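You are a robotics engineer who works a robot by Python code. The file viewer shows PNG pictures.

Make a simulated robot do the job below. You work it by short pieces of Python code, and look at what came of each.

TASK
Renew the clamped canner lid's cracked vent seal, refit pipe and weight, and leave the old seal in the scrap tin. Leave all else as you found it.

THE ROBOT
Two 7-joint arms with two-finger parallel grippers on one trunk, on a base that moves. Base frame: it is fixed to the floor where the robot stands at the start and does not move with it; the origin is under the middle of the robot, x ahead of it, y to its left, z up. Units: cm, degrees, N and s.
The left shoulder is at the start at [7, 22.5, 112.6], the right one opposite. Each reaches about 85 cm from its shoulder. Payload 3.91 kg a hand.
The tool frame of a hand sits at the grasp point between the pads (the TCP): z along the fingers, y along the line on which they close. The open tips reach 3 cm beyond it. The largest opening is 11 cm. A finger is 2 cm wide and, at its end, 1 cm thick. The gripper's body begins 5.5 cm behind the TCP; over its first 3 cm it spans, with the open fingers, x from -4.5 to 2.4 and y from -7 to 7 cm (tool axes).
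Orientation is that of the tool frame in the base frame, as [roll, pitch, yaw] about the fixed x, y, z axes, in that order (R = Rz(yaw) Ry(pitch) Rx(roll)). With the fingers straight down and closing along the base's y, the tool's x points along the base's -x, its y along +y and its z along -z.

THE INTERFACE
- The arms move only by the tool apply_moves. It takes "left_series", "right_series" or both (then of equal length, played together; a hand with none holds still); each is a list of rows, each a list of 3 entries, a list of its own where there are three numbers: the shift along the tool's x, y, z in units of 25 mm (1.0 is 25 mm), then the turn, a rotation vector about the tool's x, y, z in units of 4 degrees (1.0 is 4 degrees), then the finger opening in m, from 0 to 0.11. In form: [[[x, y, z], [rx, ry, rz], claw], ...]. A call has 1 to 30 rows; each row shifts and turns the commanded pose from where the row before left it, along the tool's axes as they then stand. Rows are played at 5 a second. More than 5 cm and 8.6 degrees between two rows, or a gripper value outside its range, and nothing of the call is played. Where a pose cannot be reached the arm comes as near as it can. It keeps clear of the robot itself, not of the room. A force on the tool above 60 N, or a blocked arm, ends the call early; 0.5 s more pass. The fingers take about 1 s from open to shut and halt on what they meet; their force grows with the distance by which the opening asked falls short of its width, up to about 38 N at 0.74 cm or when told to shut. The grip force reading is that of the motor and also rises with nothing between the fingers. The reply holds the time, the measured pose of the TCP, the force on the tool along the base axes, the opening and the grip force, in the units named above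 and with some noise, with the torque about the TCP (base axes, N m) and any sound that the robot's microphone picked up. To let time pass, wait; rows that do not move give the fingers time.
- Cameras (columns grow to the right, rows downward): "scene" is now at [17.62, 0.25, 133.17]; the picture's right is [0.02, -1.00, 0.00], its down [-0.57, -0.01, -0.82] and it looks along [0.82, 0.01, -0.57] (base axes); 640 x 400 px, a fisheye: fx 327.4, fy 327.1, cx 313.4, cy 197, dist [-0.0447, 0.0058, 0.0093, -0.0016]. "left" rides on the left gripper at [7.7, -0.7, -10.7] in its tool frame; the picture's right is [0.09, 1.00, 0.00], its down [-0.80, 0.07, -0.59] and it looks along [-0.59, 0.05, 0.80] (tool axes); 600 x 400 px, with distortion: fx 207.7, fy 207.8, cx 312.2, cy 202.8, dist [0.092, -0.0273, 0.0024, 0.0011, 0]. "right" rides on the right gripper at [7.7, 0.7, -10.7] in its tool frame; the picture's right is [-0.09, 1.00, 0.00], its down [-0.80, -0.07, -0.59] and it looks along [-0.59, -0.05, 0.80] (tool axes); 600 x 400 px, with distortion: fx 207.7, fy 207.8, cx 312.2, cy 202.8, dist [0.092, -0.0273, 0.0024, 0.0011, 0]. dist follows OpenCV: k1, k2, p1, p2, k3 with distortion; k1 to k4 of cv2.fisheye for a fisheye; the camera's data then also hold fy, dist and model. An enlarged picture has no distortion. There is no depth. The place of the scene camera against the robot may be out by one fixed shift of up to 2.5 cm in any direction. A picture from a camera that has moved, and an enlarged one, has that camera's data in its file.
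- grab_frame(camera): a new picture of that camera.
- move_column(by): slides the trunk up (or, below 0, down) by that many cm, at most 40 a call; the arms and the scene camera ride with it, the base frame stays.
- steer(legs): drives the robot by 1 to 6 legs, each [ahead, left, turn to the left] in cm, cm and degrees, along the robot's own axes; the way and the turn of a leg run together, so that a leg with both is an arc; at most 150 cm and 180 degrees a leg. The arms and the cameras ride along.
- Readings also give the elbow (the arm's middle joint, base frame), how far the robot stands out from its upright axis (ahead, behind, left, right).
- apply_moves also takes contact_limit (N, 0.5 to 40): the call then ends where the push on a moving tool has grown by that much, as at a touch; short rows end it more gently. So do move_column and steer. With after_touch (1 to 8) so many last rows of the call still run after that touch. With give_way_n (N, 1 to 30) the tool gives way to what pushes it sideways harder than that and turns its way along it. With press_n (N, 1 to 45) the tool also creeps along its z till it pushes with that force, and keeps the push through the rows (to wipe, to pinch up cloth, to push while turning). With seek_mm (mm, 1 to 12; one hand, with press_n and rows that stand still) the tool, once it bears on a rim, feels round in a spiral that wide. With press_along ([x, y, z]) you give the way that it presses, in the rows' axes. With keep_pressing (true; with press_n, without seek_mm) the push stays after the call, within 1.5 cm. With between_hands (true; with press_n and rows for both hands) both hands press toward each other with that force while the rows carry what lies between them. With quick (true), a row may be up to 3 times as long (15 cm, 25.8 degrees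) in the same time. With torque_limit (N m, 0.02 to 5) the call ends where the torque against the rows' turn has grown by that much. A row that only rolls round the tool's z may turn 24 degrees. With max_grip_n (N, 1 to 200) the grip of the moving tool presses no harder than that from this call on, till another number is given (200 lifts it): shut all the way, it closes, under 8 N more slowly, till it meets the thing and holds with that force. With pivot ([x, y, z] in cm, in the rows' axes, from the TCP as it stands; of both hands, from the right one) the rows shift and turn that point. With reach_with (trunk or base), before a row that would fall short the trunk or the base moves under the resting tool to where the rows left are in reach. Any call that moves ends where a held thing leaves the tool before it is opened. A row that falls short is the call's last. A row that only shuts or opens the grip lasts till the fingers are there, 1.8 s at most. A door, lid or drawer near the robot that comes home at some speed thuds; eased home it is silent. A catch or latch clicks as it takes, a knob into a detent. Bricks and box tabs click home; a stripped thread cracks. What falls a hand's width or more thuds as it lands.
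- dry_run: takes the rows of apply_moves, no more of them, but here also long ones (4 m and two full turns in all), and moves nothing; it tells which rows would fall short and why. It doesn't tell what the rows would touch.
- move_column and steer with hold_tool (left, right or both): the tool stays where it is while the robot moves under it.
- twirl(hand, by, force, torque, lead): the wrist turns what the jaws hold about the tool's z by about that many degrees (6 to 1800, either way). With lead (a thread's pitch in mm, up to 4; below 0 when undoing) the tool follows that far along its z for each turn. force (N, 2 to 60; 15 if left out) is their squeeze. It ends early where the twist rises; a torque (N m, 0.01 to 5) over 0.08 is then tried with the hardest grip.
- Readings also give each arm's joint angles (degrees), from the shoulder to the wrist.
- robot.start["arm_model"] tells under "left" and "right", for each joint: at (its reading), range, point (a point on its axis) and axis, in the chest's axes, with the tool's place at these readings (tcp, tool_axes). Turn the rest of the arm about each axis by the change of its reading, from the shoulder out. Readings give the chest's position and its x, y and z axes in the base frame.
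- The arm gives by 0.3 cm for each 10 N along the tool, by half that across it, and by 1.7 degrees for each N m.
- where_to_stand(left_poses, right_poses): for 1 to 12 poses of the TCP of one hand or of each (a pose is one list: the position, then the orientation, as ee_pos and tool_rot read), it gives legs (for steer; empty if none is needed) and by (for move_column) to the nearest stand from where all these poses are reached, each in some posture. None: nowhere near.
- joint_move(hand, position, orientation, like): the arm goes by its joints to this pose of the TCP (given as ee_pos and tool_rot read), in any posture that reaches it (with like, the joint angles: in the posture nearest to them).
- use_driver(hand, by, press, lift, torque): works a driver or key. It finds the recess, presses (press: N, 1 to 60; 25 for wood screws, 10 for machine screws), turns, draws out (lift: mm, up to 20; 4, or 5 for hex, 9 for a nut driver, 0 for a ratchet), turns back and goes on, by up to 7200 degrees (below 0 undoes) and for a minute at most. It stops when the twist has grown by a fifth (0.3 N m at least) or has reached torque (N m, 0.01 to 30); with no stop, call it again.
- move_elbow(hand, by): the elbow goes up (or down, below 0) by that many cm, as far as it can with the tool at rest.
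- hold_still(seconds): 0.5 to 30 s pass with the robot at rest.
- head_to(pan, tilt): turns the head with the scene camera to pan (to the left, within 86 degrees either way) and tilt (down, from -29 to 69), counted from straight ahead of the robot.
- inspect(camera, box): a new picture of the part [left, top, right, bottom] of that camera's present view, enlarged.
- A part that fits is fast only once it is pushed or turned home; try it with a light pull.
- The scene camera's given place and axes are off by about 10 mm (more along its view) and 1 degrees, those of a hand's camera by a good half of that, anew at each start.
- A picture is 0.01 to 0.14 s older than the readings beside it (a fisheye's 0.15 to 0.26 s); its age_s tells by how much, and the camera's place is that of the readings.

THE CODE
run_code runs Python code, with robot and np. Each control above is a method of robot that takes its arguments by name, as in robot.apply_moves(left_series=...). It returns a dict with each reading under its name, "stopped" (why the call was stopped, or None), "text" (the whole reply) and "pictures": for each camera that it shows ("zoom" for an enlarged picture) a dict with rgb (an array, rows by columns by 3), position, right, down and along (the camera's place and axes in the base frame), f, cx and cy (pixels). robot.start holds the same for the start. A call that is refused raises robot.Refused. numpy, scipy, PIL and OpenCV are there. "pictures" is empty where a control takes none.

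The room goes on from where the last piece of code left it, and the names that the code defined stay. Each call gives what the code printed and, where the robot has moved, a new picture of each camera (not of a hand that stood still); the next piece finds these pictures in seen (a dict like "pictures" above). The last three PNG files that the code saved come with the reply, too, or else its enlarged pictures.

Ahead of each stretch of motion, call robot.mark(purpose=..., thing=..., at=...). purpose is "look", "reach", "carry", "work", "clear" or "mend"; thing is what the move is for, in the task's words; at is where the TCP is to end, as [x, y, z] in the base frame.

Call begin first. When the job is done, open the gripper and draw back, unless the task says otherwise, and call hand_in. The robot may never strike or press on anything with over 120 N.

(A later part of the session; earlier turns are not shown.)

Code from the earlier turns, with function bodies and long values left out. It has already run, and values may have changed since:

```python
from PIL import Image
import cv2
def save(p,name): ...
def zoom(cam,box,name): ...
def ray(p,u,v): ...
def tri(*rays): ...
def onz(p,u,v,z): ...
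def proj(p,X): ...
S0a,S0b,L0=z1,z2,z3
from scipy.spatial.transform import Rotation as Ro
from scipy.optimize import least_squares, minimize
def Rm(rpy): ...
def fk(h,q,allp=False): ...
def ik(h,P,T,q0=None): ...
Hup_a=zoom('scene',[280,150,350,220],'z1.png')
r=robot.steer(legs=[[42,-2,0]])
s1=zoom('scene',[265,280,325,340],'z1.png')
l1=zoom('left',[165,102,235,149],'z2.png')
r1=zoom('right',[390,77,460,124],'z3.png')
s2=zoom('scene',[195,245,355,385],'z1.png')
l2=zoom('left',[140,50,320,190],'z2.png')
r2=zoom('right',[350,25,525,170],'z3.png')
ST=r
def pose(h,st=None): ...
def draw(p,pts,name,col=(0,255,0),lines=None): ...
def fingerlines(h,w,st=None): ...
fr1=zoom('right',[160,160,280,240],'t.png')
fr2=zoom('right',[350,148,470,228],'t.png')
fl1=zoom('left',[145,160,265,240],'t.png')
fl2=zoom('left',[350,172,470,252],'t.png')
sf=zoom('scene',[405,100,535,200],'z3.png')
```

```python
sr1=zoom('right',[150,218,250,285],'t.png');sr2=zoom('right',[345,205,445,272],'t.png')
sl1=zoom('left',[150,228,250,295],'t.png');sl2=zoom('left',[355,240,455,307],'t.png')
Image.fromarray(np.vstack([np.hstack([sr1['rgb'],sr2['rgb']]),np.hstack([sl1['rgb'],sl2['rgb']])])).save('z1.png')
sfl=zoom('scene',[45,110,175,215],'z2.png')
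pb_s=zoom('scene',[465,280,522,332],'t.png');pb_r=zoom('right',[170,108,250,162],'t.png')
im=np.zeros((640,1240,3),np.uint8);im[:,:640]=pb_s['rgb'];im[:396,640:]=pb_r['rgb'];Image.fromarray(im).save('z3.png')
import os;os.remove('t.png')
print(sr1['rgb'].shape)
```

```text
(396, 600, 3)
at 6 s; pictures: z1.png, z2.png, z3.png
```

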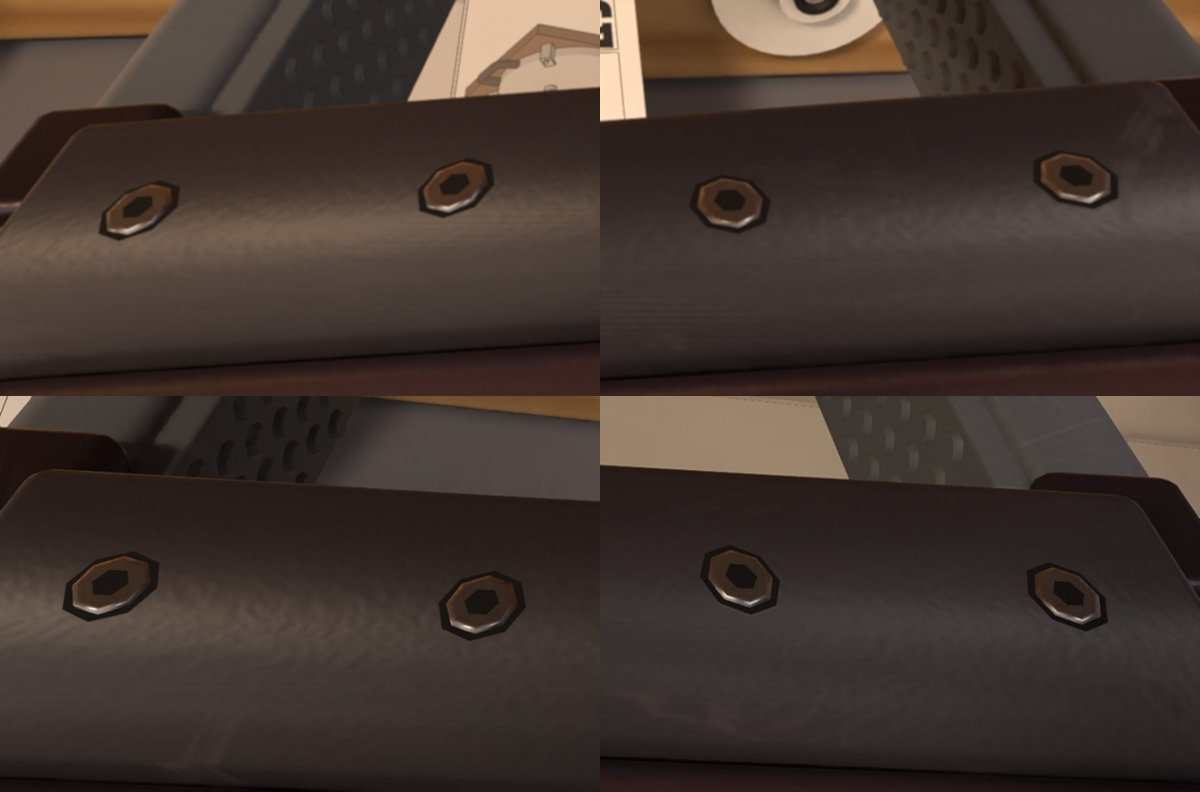

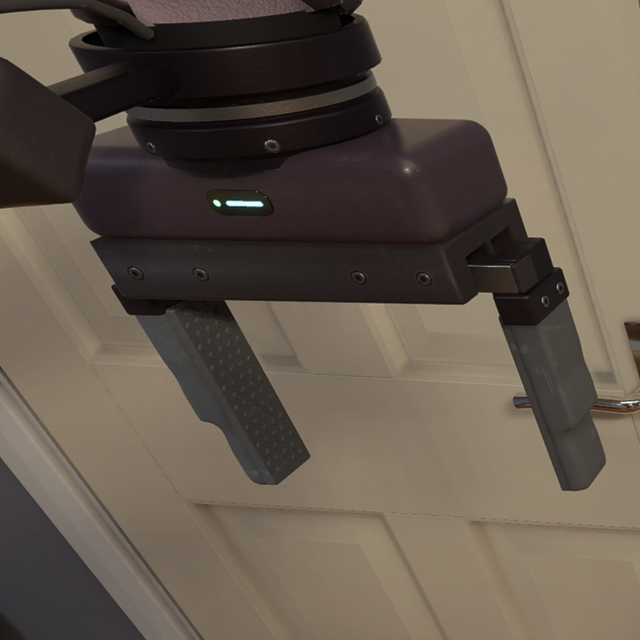

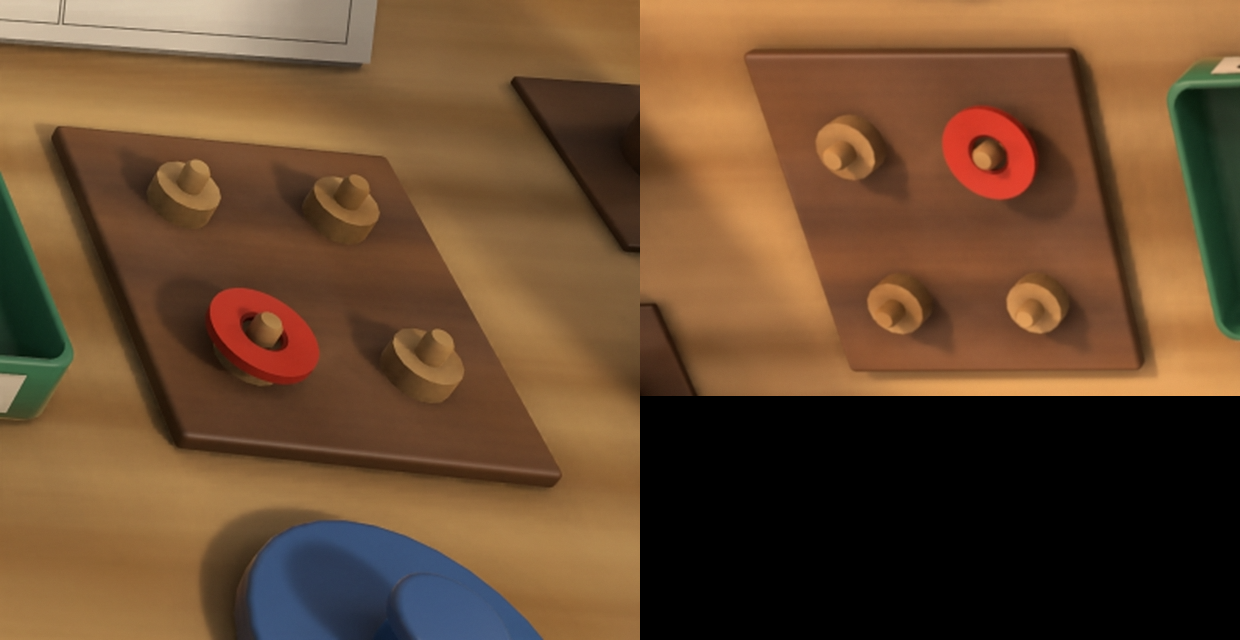

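```python
OBS=[]
def meta(p): return {k:np.array(v,float) for k,v in p.items() if k in('position','right','down','along','f','cx','cy')}
def ob(cam,p,name,u,v,s=1.5,st=None):
    st=st or ST
    OBS.append(dict(cam=cam,p=meta(p),name=name,uv=np.array([u,v],float),s=s,poses={h:pose(h,st) for h in('left','right')},w={h:st[h+'_width'] for h in('left','right')}))
# tool points: ('tip',hand,sx,sy) / ('scr',hand,idx,sy)
for cam,p,sy,a,b in [('right',fr1,-1,(359,57),(393,148)),('right',fr2,1,(158,47),(148,162)),('left',fl1,-1,(413,34),(429,142)),('left',fl2,1,(157,34),(126,134))]:
    ob(cam,p,('tip',cam,1,sy),*a);ob(cam,p,('tip',cam,-1,sy),*b)
for cam,p,sy,o,i in [('right',sr1,-1,(138,207),(455,184)),('right',sr2,1,(476,176),(130,200)),('left',sl1,-1,(110,186),(482,206)),('left',sl2,1,(469,197),(141,180))]:
    ob(cam,p,('scr',cam,0,sy),*o);ob(cam,p,('scr',cam,1,sy),*i)
for h,p,sc in [('right',sf,[(199,240),(272,241),(453,244),(527,245)]),('left',sfl,[(135,273),(200,274),(359,277),(423,279)])]:
    for (i,sy),uv in zip([(0,1),(1,1),(1,-1),(0,-1)],sc): ob('scene',p,('scr',h,i,sy),*uv,s=2)
ob('scene',sf,('tip','right',1,-1),405,498,2);ob('scene',sf,('tip','right',-1,-1),379,469,2);ob('scene',sf,('tip','right',1,1),77,492,2)
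ob('scene',sfl,('tip','left',1,1),277,484,2);ob('scene',sfl,('tip','left',-1,1),310,456,2);ob('scene',sfl,('tip','left',1,-1),562,490,2)
for n,a,b,c in [('knob',(414,213),(178,233),(295,217)),('plug',(225,272),(361,223),(406,186)),('bNR',(487,433),(153,90),(205,93)),('bNL',(118,403),(430,138),(481,81)),('bFR',(510,139),(198,332),None),('bFL',(221,121),(415,363),None)]:
    for cam,p,uv in(('scene',s2,a),('left',l2,b),('right',r2,c)):
        if uv: ob(cam,p,n,*uv)
ob('scene',s1,'knob',322,222,3);ob('left',l1,'knob',197,263,3);ob('right',r1,'knob',372,238,3)
for n,a,b in [('pegNL',(269,322),(346,157)),('pegNR',(440,340),(194,159)),('pegFL',(197,169),(385,319)),('pegFR',(356,185),(247,319))]:
    ob('scene',pb_s,n,*a,s=3);ob('right',pb_r,n,*b,s=3)
CAL={c:np.zeros(6) for c in('scene','left','right')};G0=np.array([0.95,3.0,2.4,-7,5,2.8,0.0]);GS=np.array([.1,.08,.3,1,1,1,.05]);G=G0.copy();LM={}
def cor(cam,p,c=None):
    c=CAL[cam] if c is None else c
    A=np.array([p['right'],p['down'],p['along']]).T
    B=A@Ro.from_rotvec(np.radians(c[3:])).as_matrix()
    q=dict(p);q['position']=np.array(p['position'])+A@c[:3];q['right'],q['down'],q['along']=B.T
    return q
def toolpt(n,o,g):
    P,T=o['poses'][n[1]]
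    if n[0]=='tip': v=[n[2]*g[0],n[3]*(o['w'][n[1]]/2+g[6]),g[1]]
    else: v=[g[2],n[3]*g[4+n[2]],g[3]]
    return P+T@np.array(v)
def BA(verbose=True):
    global G
    names=sorted({o['name'] for o in OBS if isinstance(o['name'],str)})
    X0=[LM[n] if n in LM else tri(*[ray(cor(o['cam'],o['p']),*o['uv']) for o in OBS if o['name']==n])[0] for n in names]
    cams=['scene','left','right']
    x0=np.r_[np.concatenate([CAL[c] for c in cams]),G,np.ravel(X0)]
    sig=np.r_[[2]*3,[1]*3,[.5]*3,[.5]*3,[.5]*3,[.5]*3]
    def f(x):
        out=[]
        for o in OBS:
            i=cams.index(o['cam']);q=cor(o['cam'],o['p'],x[6*i:6*i+6])
            n=o['name']
            X=x[25+3*names.index(n):][:3] if isinstance(n,str) else toolpt(n,o,x[18:25])
            out.append((proj(q,X)-o['uv'])/o['s'])
        return np.r_[np.ravel(out),x[:18]/sig,(x[18:25]-G0)/GS]
    s=least_squares(f,x0,loss='soft_l1',f_scale=1.5);x=s.x
    sd=np.sqrt(np.diag(np.linalg.inv(s.jac.T@s.jac)))
    for i,c in enumerate(cams): CAL[c]=x[6*i:6*i+6];print(c,CAL[c],sd[6*i:6*i+6])
    G=x[18:25];print('G',G)
    for i,n in enumerate(names): LM[n]=x[25+3*i:28+3*i];print(n,LM[n],sd[25+3*i:28+3*i])
    res=s.fun[:2*len(OBS)].reshape(-1,2);print('rms',np.sqrt((res**2).mean()))
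    for o,e in zip(OBS,res):
        if np.abs(e).max()>2: print('  big',o['cam'],o['name'],e*o['s'])
BA()
```

```text
scene [ 1.16  1.3   0.5  -0.07  0.43 -0.5 ] [0.09 0.23 0.06 0.34 0.1  0.05]
left [ 0.58 -0.41 -0.83  0.25  0.96 -0.03] [0.02 0.1  0.09 0.33 0.08 0.07]
right [ 0.35  0.43 -0.9   0.55  0.21  0.57] [0.02 0.11 0.09 0.33 0.09 0.07]
G [ 0.95  3.02  2.3  -6.36  4.6   2.52  0.09]
bFL [108.14  13.95  91.21] [0.34 0.1  0.4 ]
bFR [107.09  -5.07  90.99] [0.34 0.12 0.38]
bNL [89.28 15.38 91.11] [0.21 0.08 0.21]
bNR [88.06 -3.76 91.1 ] [0.21 0.06 0.2 ]
knob [94.83  0.1  99.75] [0.16 0.05 0.15]
pegFL [103.5  -45.82  88.31] [0.35 0.3  0.49]
pegFR [102.98 -50.75  88.32] [0.36 0.35 0.5 ]
pegNL [ 97.72 -45.06  88.61] [0.3  0.26 0.43]
pegNR [ 97.33 -50.2   88.41] [0.3  0.31 0.44]
plug [95.06 10.61 93.92] [0.21 0.08 0.21]
rms 0.7831690796879655
  big right ('tip', 'right', -1, -1) [0.98 8.92]
  big right ('tip', 'right', 1, 1) [-0.41  3.86]
at 6 s; pictures: none, as the robot has not moved
```

```python
def circ(c,z,r,n=60):
    t=np.linspace(0,2*np.pi,n);return np.c_[c[0]+r*np.cos(t),c[1]+r*np.sin(t),np.full(n,z)]
V=LM['knob'].copy()
def front_z(p,u,v,c,rad):
    o,d=ray(p,u,v);hd=np.linalg.norm(np.array(c[:2])-o[:2])-rad
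    return o[2]+d[2]*hd/np.linalg.norm(d[:2])
q=cor('scene',S0a);off=np.array([267,207])-proj(q,V);print(off);q['cx']+=off[0];q['cy']+=off[1]
dep=lambda q,X:(np.array(X)-q['position'])@q['along']
for n,w,z in [('knob',74,99),('neck',51,98),('weight',108,96.5),('pipe',75,94.5),('seal',85,93.3),('boss',58,92.8)]: print(n,w*dep(q,[*V[:2],z])/q['f'])
for n,v,rad in [('knob bottom',249,1.25),('wt top',291,1.85),('wt bot',346,1.85),('pipe top',355,1.3),('seal top',398,1.48),('seal bot',408,1.48),('boss bot',422,1.0)]: print(n,front_z(q,265,v,V,rad))
Q0=q
qs=cor('scene',s2);ql=cor('left',l2);qr=cor('right',r2)
print('board corner NR',tri(ray(qs,556,543),ray(ql,110,21),ray(qr,141,38)))
print('gauge dial c',tri(ray(qs,317,131),ray(ql,292,321),ray(qr,353,299)))
print('table corner',tri(ray(ql,558,80),ray(qr,577,2)))
print('peg board corners',tri(ray(cor('scene',pb_s),180,434),ray(cor('right',pb_r),433,53)),tri(ray(cor('scene',pb_s),560,473),ray(cor('right',pb_r),106,55)))
print('red',tri(ray(cor('scene',pb_s),264,332),ray(cor('right',pb_r),349,154)))
```

```text
[-1.15 -1.6 ]
knob 2.5507677396244883
neck 1.7702530950724624
weight 3.7878149906651513
pipe 2.666578679176448
seal 3.046705592648082
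boss 2.0859178318251796
knob bottom 98.75467194294934
wt top 97.4818267371958
wt bot 95.42309365146244
pipe top 94.81353384701865
seal top 93.23323917479212
seal bot 92.83989721899255
boss bot 92.03615844547866
board corner NR (array([84.53, -7.47, 87.34]), [0.18, 0.06, 0.13])
gauge dial c (array([101.22,   6.13,  98.45]), [0.02, 0.06, 0.07])
table corner (array([85.47, 24.52, 85.46]), [0.06, 0.06])
peg board corners (array([ 95.21, -41.85,  86.57]), [0.03, 0.03]) (array([ 94.18, -52.71,  86.6 ]), [0.04, 0.04])
red (array([ 97.8 , -45.21,  87.95]), [0.04, 0.04])
at 6 s; pictures: none, as the robot has not moved
```

```python
from scipy.spatial.transform import Slerp
def Ty(yaw): return Rm([180,0,yaw])
WID={'left':0.11,'right':0.11}
def path(h,wps,yaw=None,w=None,speed=3.0,n=None,blend=4.0,T1=None,rot_span=(0,1),w_span=(0,1)):
    P0,T0=pose(h);pts=[P0]+[np.array(p,float) for p in wps]
    T1=T1 if T1 is not None else (T0 if yaw is None else Ty(yaw))
    dense=[pts[0]]
    for i in range(1,len(pts)-1):
        a,b,c=pts[i-1:i+2];la,lc=np.linalg.norm(b-a),np.linalg.norm(c-b)
        p=b+(a-b)*min(blend/la,.5);q=b+(c-b)*min(blend/lc,.5)
        dense+=[(1-t)**2*p+2*t*(1-t)*b+t*t*q for t in np.linspace(0,1,12)]
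    dense=np.array(dense+[pts[-1]]);s=np.r_[0,np.cumsum(np.linalg.norm(np.diff(dense,axis=0),axis=1)+1e-9)]
    rv=Ro.from_matrix(T0.T@T1).as_rotvec();ang=np.degrees(np.linalg.norm(rv))
    n=n or int(min(30,max(2,np.ceil(max(s[-1]/speed,ang/7/(rot_span[1]-rot_span[0]))*1.35))))
    t=(np.arange(n)+.5)/n;v=np.minimum(1,np.minimum(t,1-t)/.25);u=np.cumsum(v)/v.sum()
    w0=WID[h];w1=w0 if w is None else w
    rows=[];P,T=P0,T0
    fr=lambda k,sp:float(np.clip((k-sp[0])/(sp[1]-sp[0]),0,1))
    for k in u:
        Pn=np.array([np.interp(k*s[-1],s,dense[:,j]) for j in range(3)]);Tn=T0@Ro.from_rotvec(rv*fr(k,rot_span)).as_matrix()
        rows.append([(T.T@(Pn-P)/2.5).tolist(),(np.degrees(Ro.from_matrix(T.T@Tn).as_rotvec())/4).tolist(),float(w0+(w1-w0)*fr(k,w_span))]);P,T=Pn,Tn
    return rows
def still(w,n=1): return [[[0,0,0],[0,0,0],w] for _ in range(n)]
def rep(r,hs):
    print('t',r['time'],'stopped:',r['stopped'])
    for h in hs: print(' ',h,r[h+'_ee_pos'],r[h+'_tool_rot'],'F',r[h+'_ft_force'],'M',r[h+'_moment'],'w',r[h+'_width'],'g',r[h+'_grasp_force'],'q',r[h+'_joint angles'])
    std=('time','left_','right_','trunk','robot x','stands','chest','head')
    for l in r['text'].split('\n'):
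        if not l.startswith(std) or 'mean' in l: print('  >',l)
def go(left=None,right=None,**kw):
    global ST
    a={}
    if left: a['left_series']=left;WID['left']=left[-1][2]
    if right: a['right_series']=right;WID['right']=right[-1][2]
    r=robot.apply_moves(**a,**kw);ST=r;rep(r,[h for h,x in(('left',left),('right',right)) if x]);return r
rows=path('right',[[V[0],V[1],112],[V[0],V[1],104.5]],yaw=215,w=0.056)
print(len(rows),robot.dry_run(right_series=rows)['text'])
robot.mark(purpose="reach",thing="weight",at=[V[0],V[1],98.8])
go(right=rows)
```

```text
16 every row is in reach
t 10.3 stopped: None
  right [94.74, -0.06, 104.31] [179.9, -0.3, -145.0] F [0.2, 0.6, 0.0] M [0.0, 0.02, -0.02] w 5.48 g 0.1 q [118.8, -2.8, -127.0, 78.3, -57.5, 35.6, 136.8]
  > right joints allow a turn about the tool's z of: [50.0, -320.0]
at 10 s; pictures: scene, right
```

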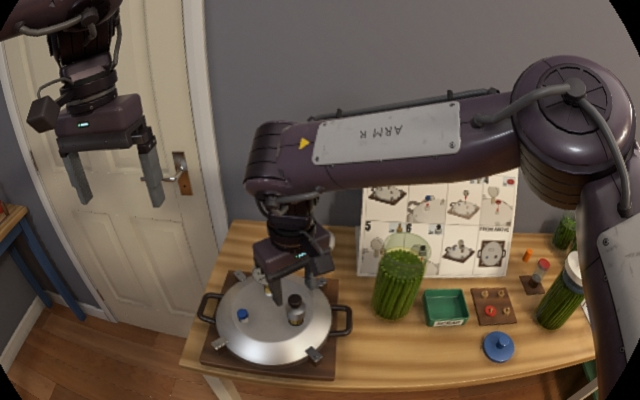

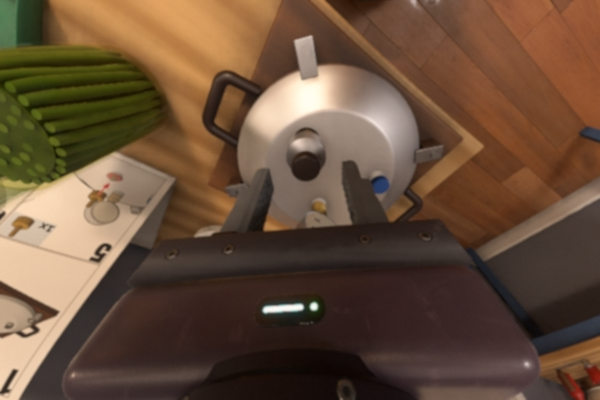

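```python
def upd():
    global ST
    r=robot.grab_frame(camera='scene')
    if 'left_ee_pos' in r: ST=r
    return r
r=upd();print(list(r.keys()))
a1=zoom('right',[245,120,375,207],'z1.png');a2=zoom('right',[200,30,460,203],'z2.png');a3=zoom('scene',[250,255,330,335],'z3.png')
q=cor('right',a1);print('knob',proj(q,LM['knob']))
q=cor('right',a2)
for n in('plug','bNR','bNL','bFR'):print(n,proj(q,LM[n]))
o=dict(poses={h:pose(h) for h in('left','right')},w={h:ST[h+'_width'] for h in('left','right')})
for sy in(-1,1):
    for sx in(1,-1): print(sx,sy,proj(cor('right',a1),toolpt(('tip','right',sx,sy),o,G)),proj(cor('scene',a3),toolpt(('tip','right',sx,sy),o,G)))
print(ST['right_ee_pos'],ST['right_tool_rot'],ST['right_width'],a3['position'])
```

```text
['stopped', 'text', 'taken', 'pictures']
knob [282.09 206.83]
plug [423.56 351.59]
bNR [245.91  41.22]
bNL [548.42 281.09]
bFR [ 75.42 367.99]
1 -1 [102.03 201.43] [492.14 276.9 ]
-1 -1 [125.7 298.1] [449.06 224.7 ]
1 1 [438.65 170.05] [289.8  388.21]
-1 1 [440.51 270.4 ] [249.42 330.81]
[94.74, -0.06, 104.31] [179.9, -0.3, -145.0] 5.48 [ 60.19  -1.79 148.17]
at 10 s; pictures: z1.png, z2.png, z3.png
```

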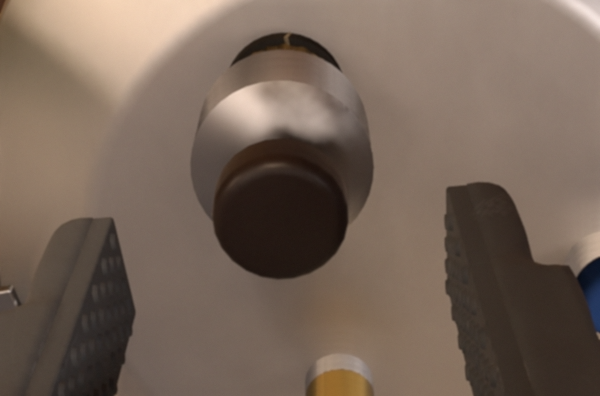

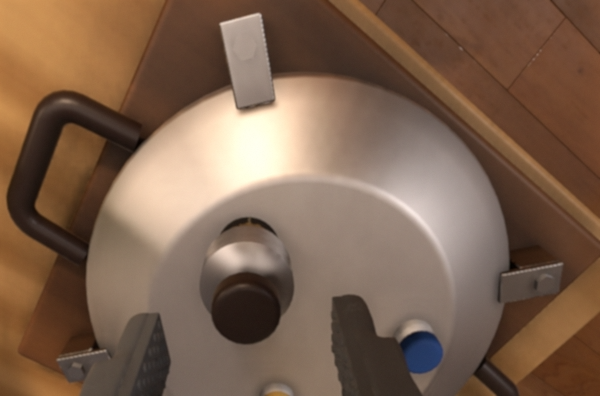

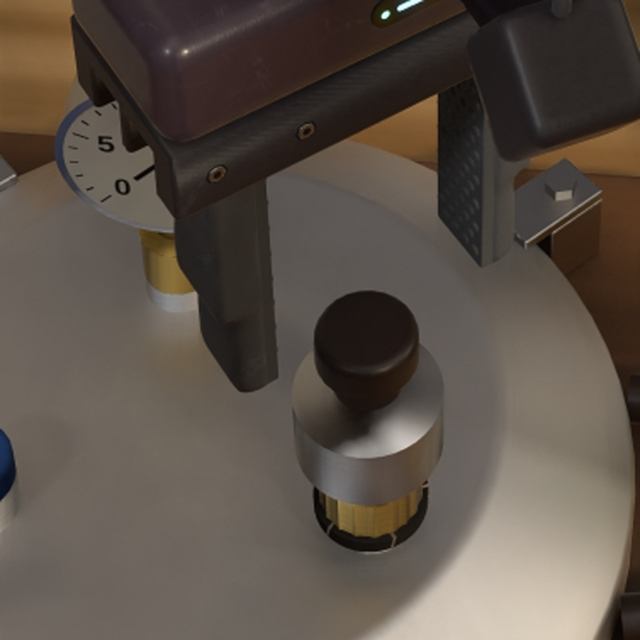

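```python
def camA(p):
    A=np.array([p['right'],p['down'],p['along']],float).T;u,_,vt=np.linalg.svd(A);return u@vt
MNT={}
for h in('left','right'):
    P,T=pose(h,robot.start);p=robot.start['pictures'][h]
    MNT[h]=(T.T@(p['position']-P),T.T@camA(p));print(h,MNT[h][0],np.round(MNT[h][1].T,4).tolist())
def pose_from(h,p):
    T=camA(p)@MNT[h][1].T;return np.array(p['position'])-T@MNT[h][0],T
def eul(T): return Ro.from_matrix(T).as_euler('xyz',degrees=True)
for h,p in [('right',r1),('right',pb_r),('left',l1),('left',sl2),('right',seen['right']),('right',a1),('right',a2)]:
    P,T=pose_from(h,p);print(h,P,eul(T))
print(s1['position'],sfl['position'],seen['scene']['position'],a3['position'])
print(r['text'])
```

```text
left [  7.43  -0.75 -10.69] [[0.0904, 0.9959, 0.0], [-0.8024, 0.0729, -0.5923], [-0.5898, 0.0535, 0.8057]]
right [  7.76   0.71 -10.73] [[-0.088, 0.9961, -0.0001], [-0.8005, -0.0708, -0.5951], [-0.5928, -0.0522, 0.8036]]
right [ 92.16 -22.   129.26] [-179.91   -0.08  179.72]
right [ 92.16 -22.   129.26] [-179.91   -0.08  179.72]
left [ 88.19  21.35 128.41] [-179.94    0.18  179.56]
left [ 88.19  21.35 128.41] [-179.94    0.18  179.56]
right [ 94.89   0.18 104.36] [ 179.93   -0.33 -145.12]
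right [ 94.89   0.18 104.36] [ 179.93   -0.33 -145.12]
right [ 94.89   0.18 104.36] [ 179.93   -0.33 -145.12]
[ 59.9   -1.91 148.2 ] [ 59.9   -1.91 148.2 ] [ 60.19  -1.79 148.17] [ 60.19  -1.79 148.17]
taken
at 10 s; pictures: none, as the robot has not moved
```

```python
def nominal(s):
    a=np.radians(5.05*s);t=np.radians(36.42)
    Rz=Ro.from_rotvec([0,0,a]).as_matrix()
    return Rz@np.array([7.73,0,-10.7]),Rz@np.array([[0,1,0],[-np.cos(t),0,-np.sin(t)],[-np.sin(t),0,np.cos(t)]]).T
MNT={'right':nominal(1),'left':nominal(-1)}
def now(h): return pose_from(h,robot.grab_frame(camera=h)['pictures'][h])
old={'right':pose_from('right',r1),'left':pose_from('left',l1)}
for o in OBS:o['poses']=old
for h in old: print(h,old[h][0],eul(old[h][1]),now(h)[0],eul(now(h)[1]))
CUR={h:now(h) for h in('left','right')}
def ob(cam,p,name,u,v,s=1.5):
    OBS.append(dict(cam=cam,p=meta(p),name=name,uv=np.array([u,v],float),s=s,poses=dict(CUR),w={h:ST[h+'_width'] for h in('left','right')}))
ob('right',a1,'knob',280,220,2)
for n,uv in [('plug',(423,353)),('bNR',(245,46)),('bNL',(547,283)),('bFR',(75,371))]: ob('right',a2,n,*uv)
for k,uv in [((1,-1),(112,218)),((-1,-1),(135,314)),((1,1),(447,187))]: ob('right',a1,('tip','right',*k),*uv)
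for k,uv in [((1,-1),(481,267)),((-1,-1),(439,214)),((1,1),(278,378))]: ob('scene',a3,('tip','right',*k),*uv,s=2.5)
ob('scene',a3,('scr','right',0,1),217,174,2.5);ob('scene',a3,('scr','right',1,1),307,130,2.5);ob('scene',a3,'knob',366,333,2.5);ob('scene',a3,'bFR',562,185,2.5)
OBS[1]['uv']=np.array([395,156.]);OBS[1]['s']=5
BA()
```

```text
right [ 92.12 -21.97 129.3 ] [-179.91    0.02  179.73] [ 94.84   0.18 104.4 ] [ 179.93   -0.23 -145.12]
left [ 88.44  21.3  128.39] [-179.93    0.07  179.69] [ 88.67  21.44 128.24] [-179.95    0.02  179.71]
scene [ 1.2   1.14  0.66 -0.28  0.55 -0.44] [0.09 0.1  0.07 0.1  0.11 0.05]
left [ 0.29 -0.35 -0.68  0.35  0.94 -0.03] [0.02 0.06 0.09 0.1  0.08 0.06]
right [ 0.4   0.39 -1.    0.58  0.09  0.62] [0.02 0.06 0.09 0.11 0.07 0.07]
G [ 0.97  3.02  2.35 -6.41  4.54  2.49  0.08]
bFL [108.04  13.7   91.28] [0.29 0.1  0.39]
bFR [106.96  -5.18  91.14] [0.23 0.07 0.31]
bNL [89.25 15.18 91.33] [0.07 0.09 0.18]
bNR [88.05 -3.82 91.21] [0.07 0.05 0.2 ]
knob [ 94.76  -0.   100.03] [0.06 0.03 0.14]
pegFL [103.38 -45.95  88.22] [0.28 0.29 0.48]
pegFR [102.86 -50.9   88.22] [0.29 0.35 0.5 ]
pegNL [ 97.57 -45.14  88.6 ] [0.21 0.26 0.42]
pegNR [ 97.18 -50.29  88.4 ] [0.22 0.3  0.44]
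plug [94.96 10.42 94.16] [0.08 0.08 0.17]
rms 0.9717103904659068
  big scene knob [ 1.01 -6.42]
  big right knob [-1.07 -8.47]
  big scene ('tip', 'right', -1, -1) [-5.49  3.44]
  big scene ('scr', 'right', 0, 1) [-4.86  6.69]
  big scene ('scr', 'right', 1, 1) [-5.86  6.7 ]
at 10 s; pictures: none, as the robot has not moved
```

```python
for p,uv in[(s1,(322,222)),(a3,(366,333))]:
    print(onz(cor('scene',p),*uv,100),np.round((np.array(uv)-[p['cx'],p['cy']])/p['f']*1000,1),np.round(p['along'],4).tolist())
for p,uv in[(s1,(527,64)),(a3,(562,185))]:
    print(onz(cor('scene',p),*uv,91.2),np.round((np.array(uv)-[p['cx'],p['cy']])/p['f']*1000,1))
l3=zoom('left',[165,102,235,149],'z2.png')
V=LM['knob'].copy();dz=0.22
L=[circ(V,99.75+dz,1.2),circ(V,97.48+dz,1.8),circ(V,95.42+dz,1.8),circ(V,93.23+dz,1.5),circ(V,92.84+dz,1.5)]
draw(cor('right',a1),[V],'z1.png',lines=L);draw(cor('left',l3),[V],'z2.png',lines=L);draw(cor('scene',a3),[V],'z3.png',lines=L);
```

```text
[ 94.6    0.01 100.  ] [-60.3 327.2] [0.8193, 0.0108, -0.5732]
[ 94.83  -0.02 100.  ] [-58.2 325.6] [0.8182, 0.0104, -0.5748]
[106.76  -5.12  91.2 ] [ 25.5 261. ]
[106.87  -5.19  91.2 ] [ 27.7 260.8]
at 10 s; pictures: z1.png, z2.png, z3.png
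```

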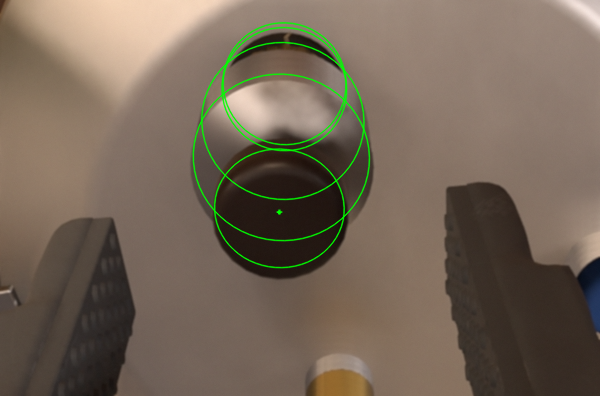

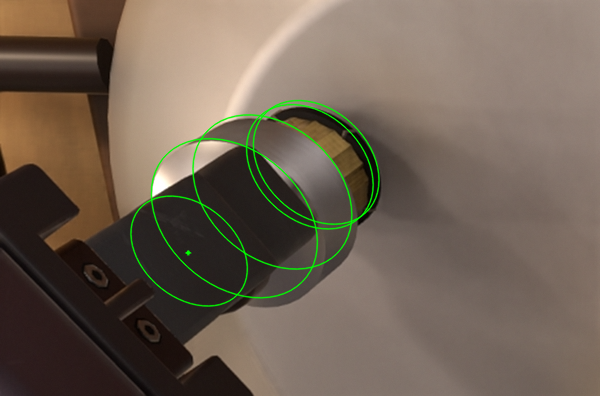

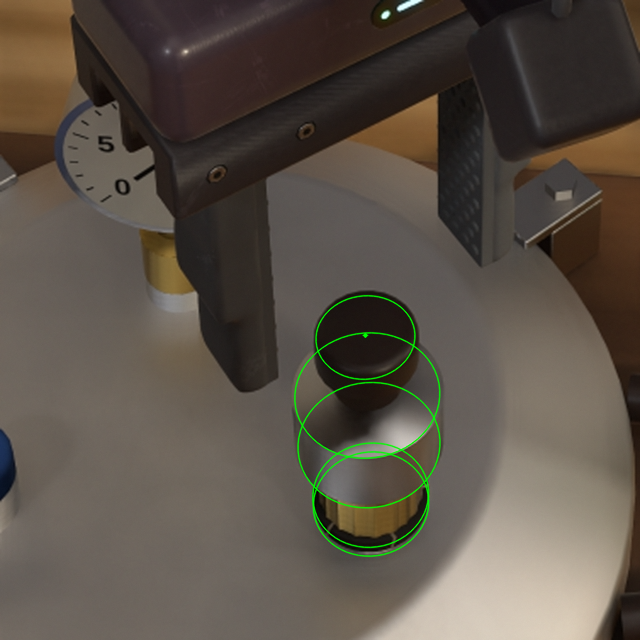

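```python
pose=lambda h,st=None: now(h)
V=np.array([94.92,0.10,100.0])
go(right=path('right',[[V[0],V[1],99.0]],yaw=215,speed=1.5))
print(now('right')[0],eul(now('right')[1]))
def stack(V): 
    dz=V[2]-99.75
    return [circ(V,99.75+dz,1.2),circ(V,97.48+dz,1.8),circ(V,95.42+dz,1.8),circ(V,93.23+dz,1.5),circ(V,92.84+dz,1.5)]
a1=zoom('right',[235,135,385,235],'z1.png');l3=zoom('left',[165,102,235,149],'z2.png');a3=zoom('scene',[262,280,327,345],'z3.png')
L=stack(V)+fingerlines('right',ST['right_width']+.16)
draw(cor('right',a1),[V],'z1.png',lines=L);draw(cor('left',l3),[V],'z2.png',lines=L);draw(cor('scene',a3),[V],'z3.png',lines=L);
```

```text
t 11.7 stopped: None
  right [94.87, -0.11, 99.01] [-179.8, 0.0, -144.7] F [-0.5, -1.2, -0.6] M [0.0, -0.03, -0.02] w 5.48 g 0.0 q [111.8, -3.1, -127.6, 76.6, -56.4, 29.4, 135.7]
  > right joints allow a turn about the tool's z of: [50.0, -320.0]
[94.85 -0.1  99.15] [-179.9     0.02 -144.63]
at 12 s; pictures: scene, right, z1.png, z2.png, z3.png
```

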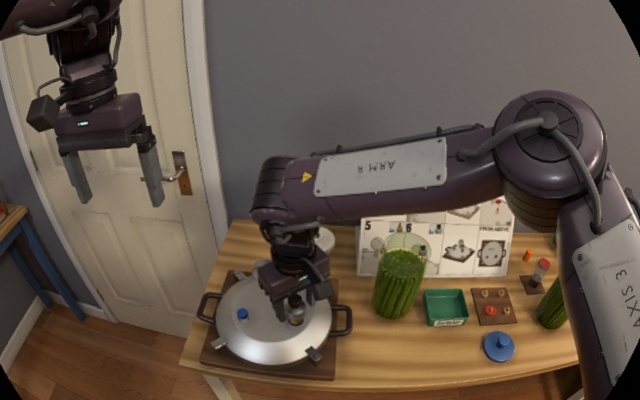

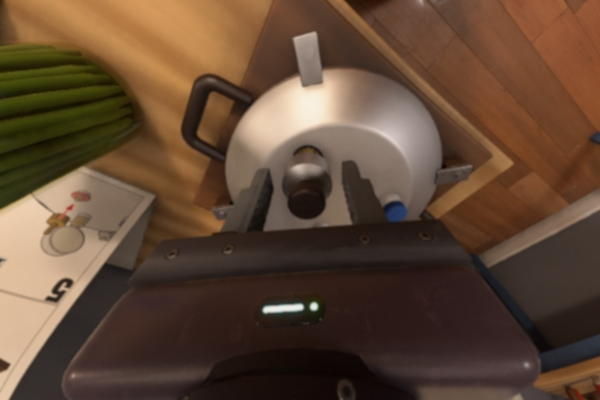

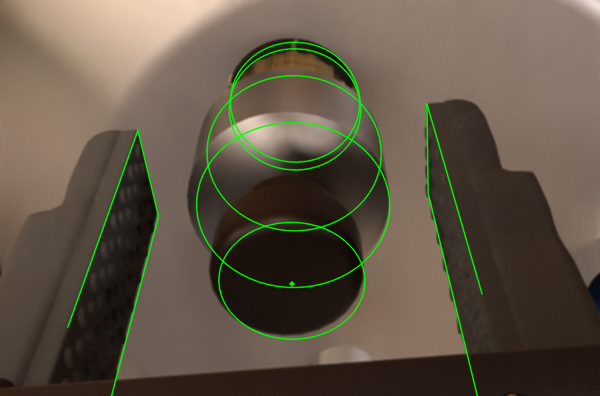

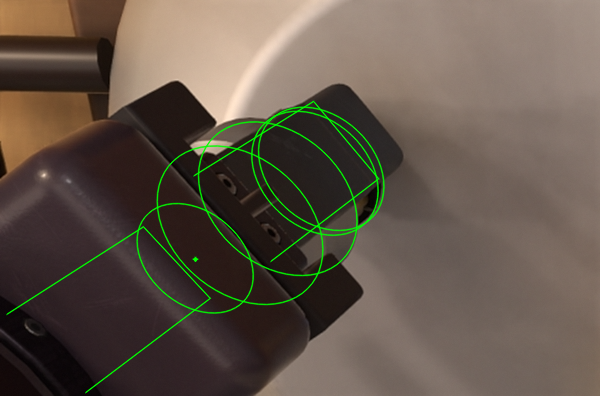

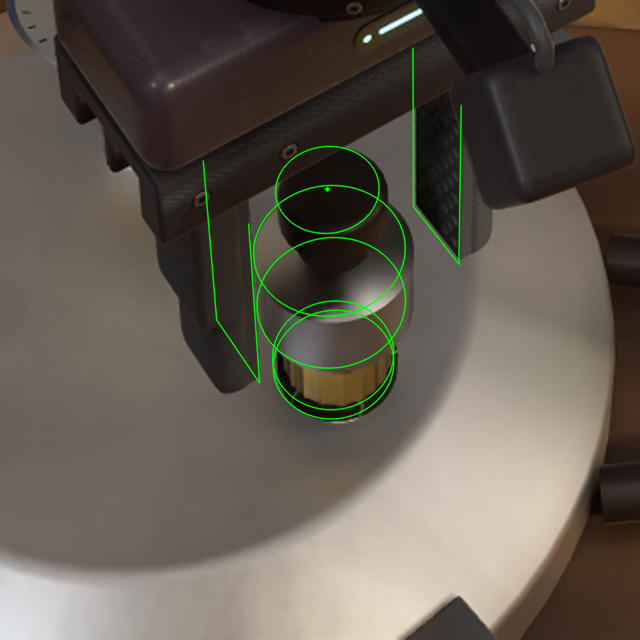

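```python
W_pre=(a1,pose_from('right',a1))
LOG=[]
def log(tag,h):
    P,T=now(h);LOG.append((tag,h,P,T,np.array(ST[h+'_ee_pos']),Rm(ST[h+'_tool_rot'])));print(' ',tag,P,eul(T))
go(right=still(0.0,1)+still(0.0,2),max_grip_n=18);log('wgrip','right')
W_grip=zoom('right',[235,135,385,235],'z1.png')
robot.mark(purpose="carry",thing="weight",at=[88.5,-17,89.2])
rows=[[[0,0,-d/2.5],[0,0,0],0.0] for d in (0.3,0.5,0.7,0.9,1,1,1)]
go(right=rows,contact_limit=12);log('wlift','right')
a1=zoom('right',[235,115,385,235],'z2.png');a3=zoom('scene',[262,275,327,340],'z3.png')
```

```text
t 13.6 stopped: None
  right [94.88, -0.08, 98.97] [-179.9, 0.1, -144.9] F [-0.6, 1.5, -0.5] M [0.01, 0.0, 0.0] w 3.75 g 15.6 q [111.6, -3.1, -127.5, 76.4, -56.6, 29.4, 135.8]
  > left_mean force: [0.11, -0.06, 0.24]
  > right_mean force: [0.04, 0.09, 0.12]
  > right joints allow a turn about the tool's z of: [50.0, -320.0]
  wgrip [94.91  0.   99.02] [-179.97    0.   -144.93]
t 16.3 stopped: None
  right [94.83, -0.07, 104.49] [-179.9, 0.1, -144.9] F [0.8, 0.2, -0.8] M [0.03, -0.01, 0.0] w 3.75 g 15.0 q [117.3, -1.5, -124.2, 77.8, -61.1, 33.5, 134.4]
  > right joints allow a turn about the tool's z of: [50.0, -320.0]
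  wlift [ 94.79  -0.09 104.59] [-179.82    0.06 -144.99]
at 16 s; pictures: scene, right, z1.png, z2.png, z3.png
```

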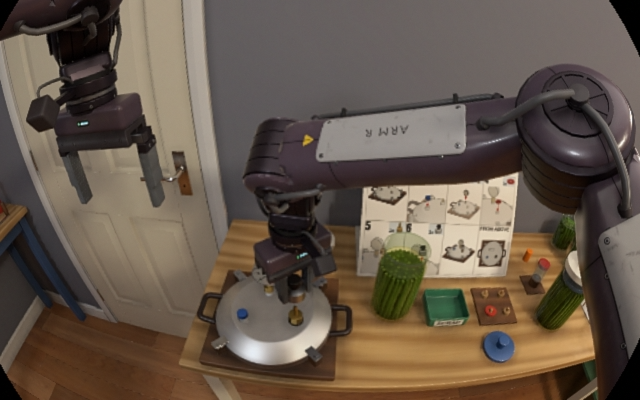

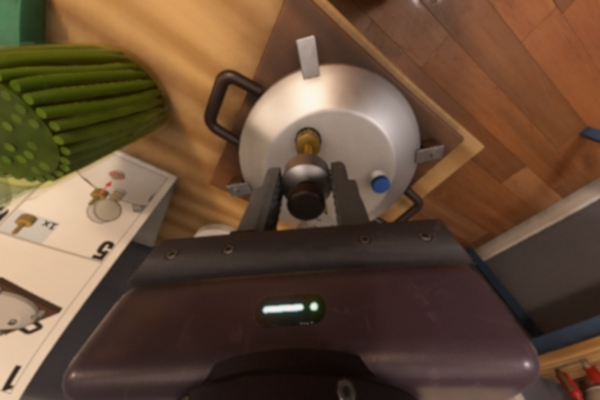

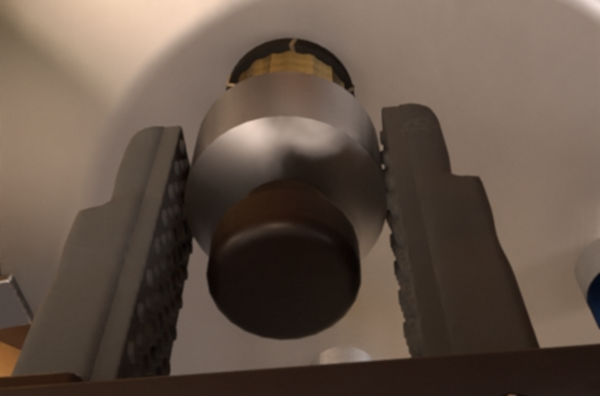

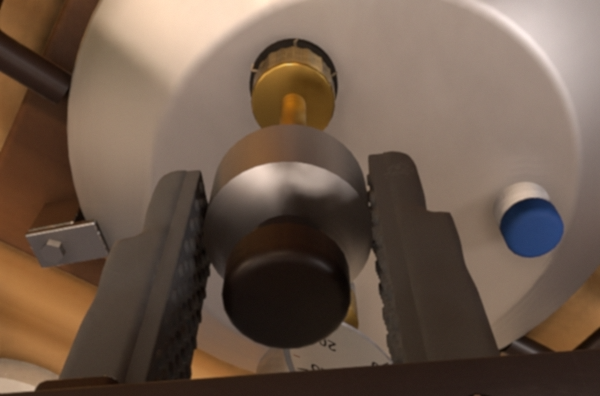

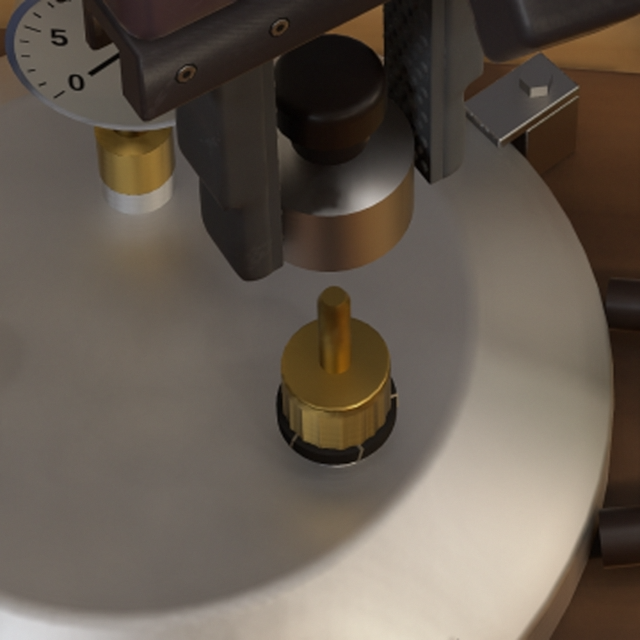

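```python
b1=zoom('scene',[320,225,490,395],'z1.png');q=cor('scene',b1)
TZ=85.7
L=[circ([87.5,-16],TZ,1.9)]+[[[x,y,TZ] for y in(-10,-45)] for x in(85,90,95,100,105)]+[[[x,y,TZ] for x in(85,105)] for y in(-10,-20,-30,-40)]
draw(q,[],'z1.png',lines=L);
```

```text
at 16 s; pictures: z1.png
```

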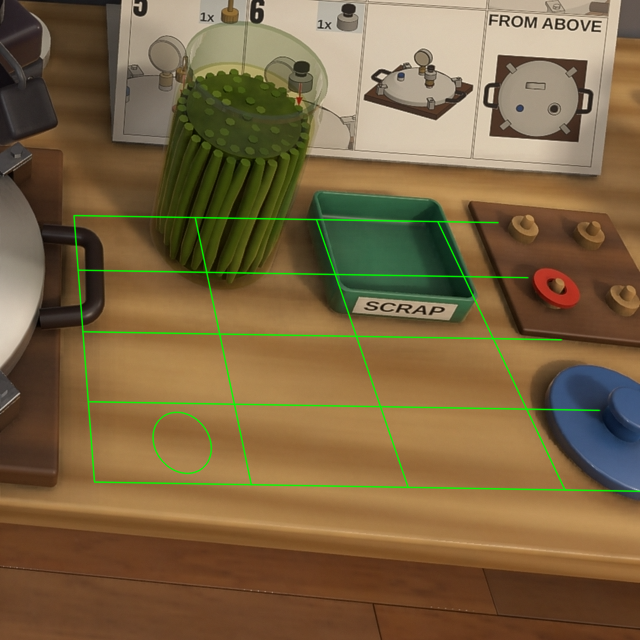

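```python
WP=np.array([89,-24,89.1])
robot.mark(purpose="carry",thing="weight",at=WP.tolist())
rows=path('right',[[WP[0],WP[1],103],[WP[0],WP[1],90.6]],yaw=205,blend=9,speed=3)
print(robot.dry_run(right_series=rows)['text'])
go(right=rows)
def down(d,n,w=0.0): return [[[0,0,d/n/2.5],[0,0,0],w] for _ in range(n)]
go(right=down(2.6,13),contact_limit=3);log('wdown','right')
a3=zoom('scene',[375,305,450,380],'z1.png')
```

```text
every row is in reach
t 20.6 stopped: None
  right [89.22, -24.04, 90.23] [-179.9, 0.1, -154.9] F [-1.4, 0.3, -1.4] M [0.0, 0.01, 0.02] w 3.75 g 15.0 q [99.7, 41.6, -124.3, 100.5, -61.2, 2.0, 121.9]
  > right joints allow a turn about the tool's z of: [50.0, -300.0]
t 22.5 stopped: stopped in row 7 (right hand): the force on the tool changed by as much as was asked; the commanded pose now lies on the row's line, as far along as the tool got
  right [89.19, -23.9, 89.33] [-179.9, 0.1, -154.8] F [-0.3, 0.4, -0.1] M [0.03, 0.02, -0.04] w 3.75 g 15.0 q [98.4, 41.2, -124.4, 99.6, -60.4, 1.3, 121.5]
  > right joints allow a turn about the tool's z of: [50.0, -300.0]
  > stopped in row 7 (right hand): the force on the tool changed by as much as was asked; the commanded pose now lies on the row's line, as far along as the tool got
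  wdown [ 89.18 -23.97  89.39] [-179.99    0.14 -154.89]
at 23 s; pictures: scene, right, z1.png
```

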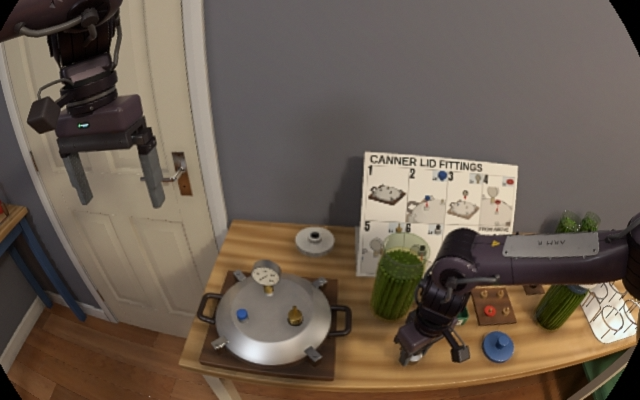

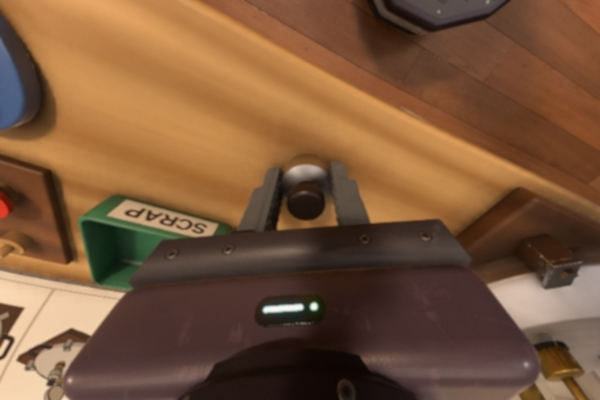

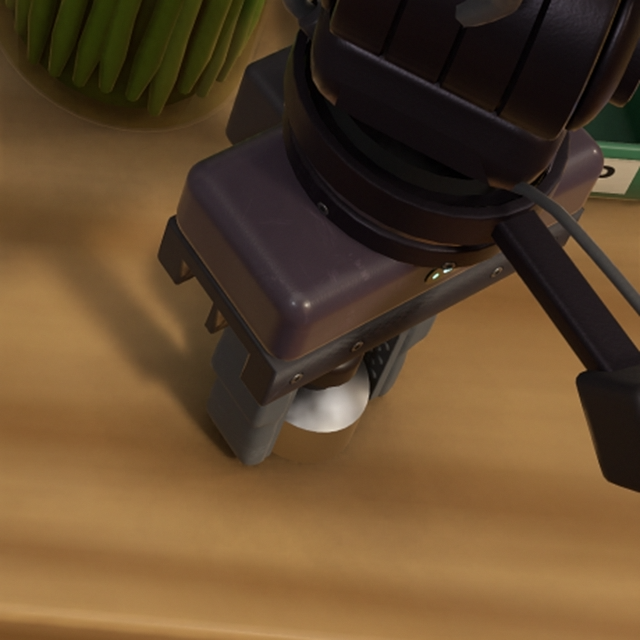

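```python
P_side=zoom('right',[505,335,600,398],'z1.png');P_left=zoom('left',[165,100,235,147],'z2.png');P_sc=zoom('scene',[270,290,322,342],'z3.png')
W_set=zoom('right',[235,135,385,235],'/tmp/t.png')
CUR={h:now(h) for h in('left','right')}
```

```text
at 23 s; pictures: z2.png, z3.png, t.png
```

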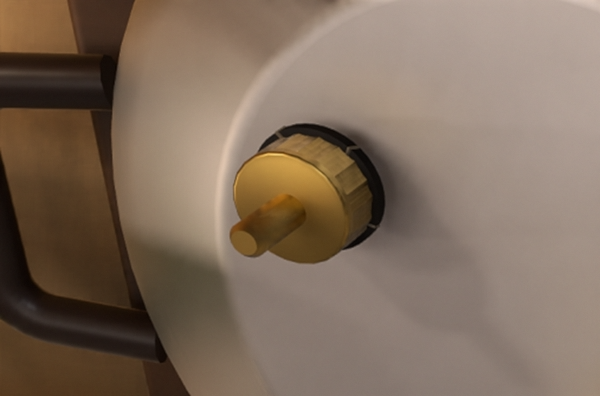

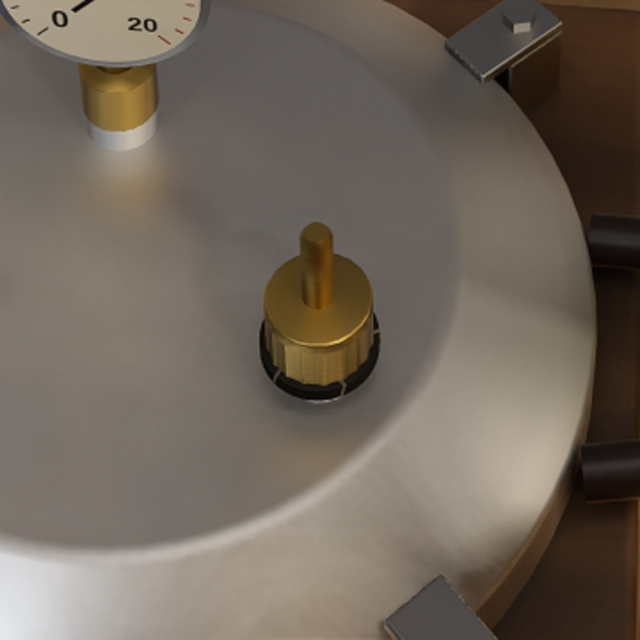

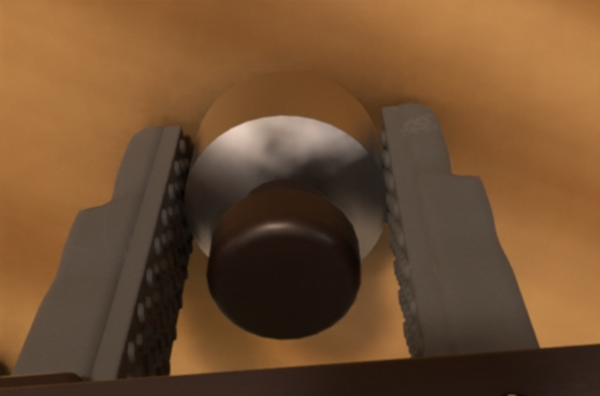

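```python
def virt(cam,p,X,scale=60,size=(600,600),up=(0,0,1)):
    q=cor(cam,p);o=q['position'];a=np.array(X)-o;D=np.linalg.norm(a);a/=D
    r=np.cross(a,up);r/=np.linalg.norm(r);d=np.cross(a,r)
    v=dict(position=o,right=r,down=d,along=a,f=scale*D,cx=size[0]/2,cy=size[1]/2)
    K=lambda c:np.array([[c['f'],0,c['cx']],[0,c['f'],c['cy']],[0,0,1.]])
    H=K(q)@camA(q).T@camA(v)@np.linalg.inv(K(v))
    v['rgb']=cv2.warpPerspective(p['rgb'],H,size,flags=cv2.INTER_CUBIC|cv2.WARP_INVERSE_MAP);return v
V=np.array([94.88,0.0,100])
def pipeL(V,z0=93.45): return [circ(V,z0-.4,1.5),circ(V,z0,1.5),circ(V,z0+1.8,1.3),circ(V,z0+4.6,.25)]
v=virt('right',P_side,[V[0],V[1],95]);Image.fromarray(np.hstack([v['rgb'],draw(v,[],None,lines=pipeL(V))])).save('z1.png')
draw(cor('left',P_left),[],'z2.png',lines=pipeL(V));draw(cor('scene',P_sc),[],'z3.png',lines=pipeL(V));
```

```text
at 23 s; pictures: z1.png, z2.png, z3.png
```

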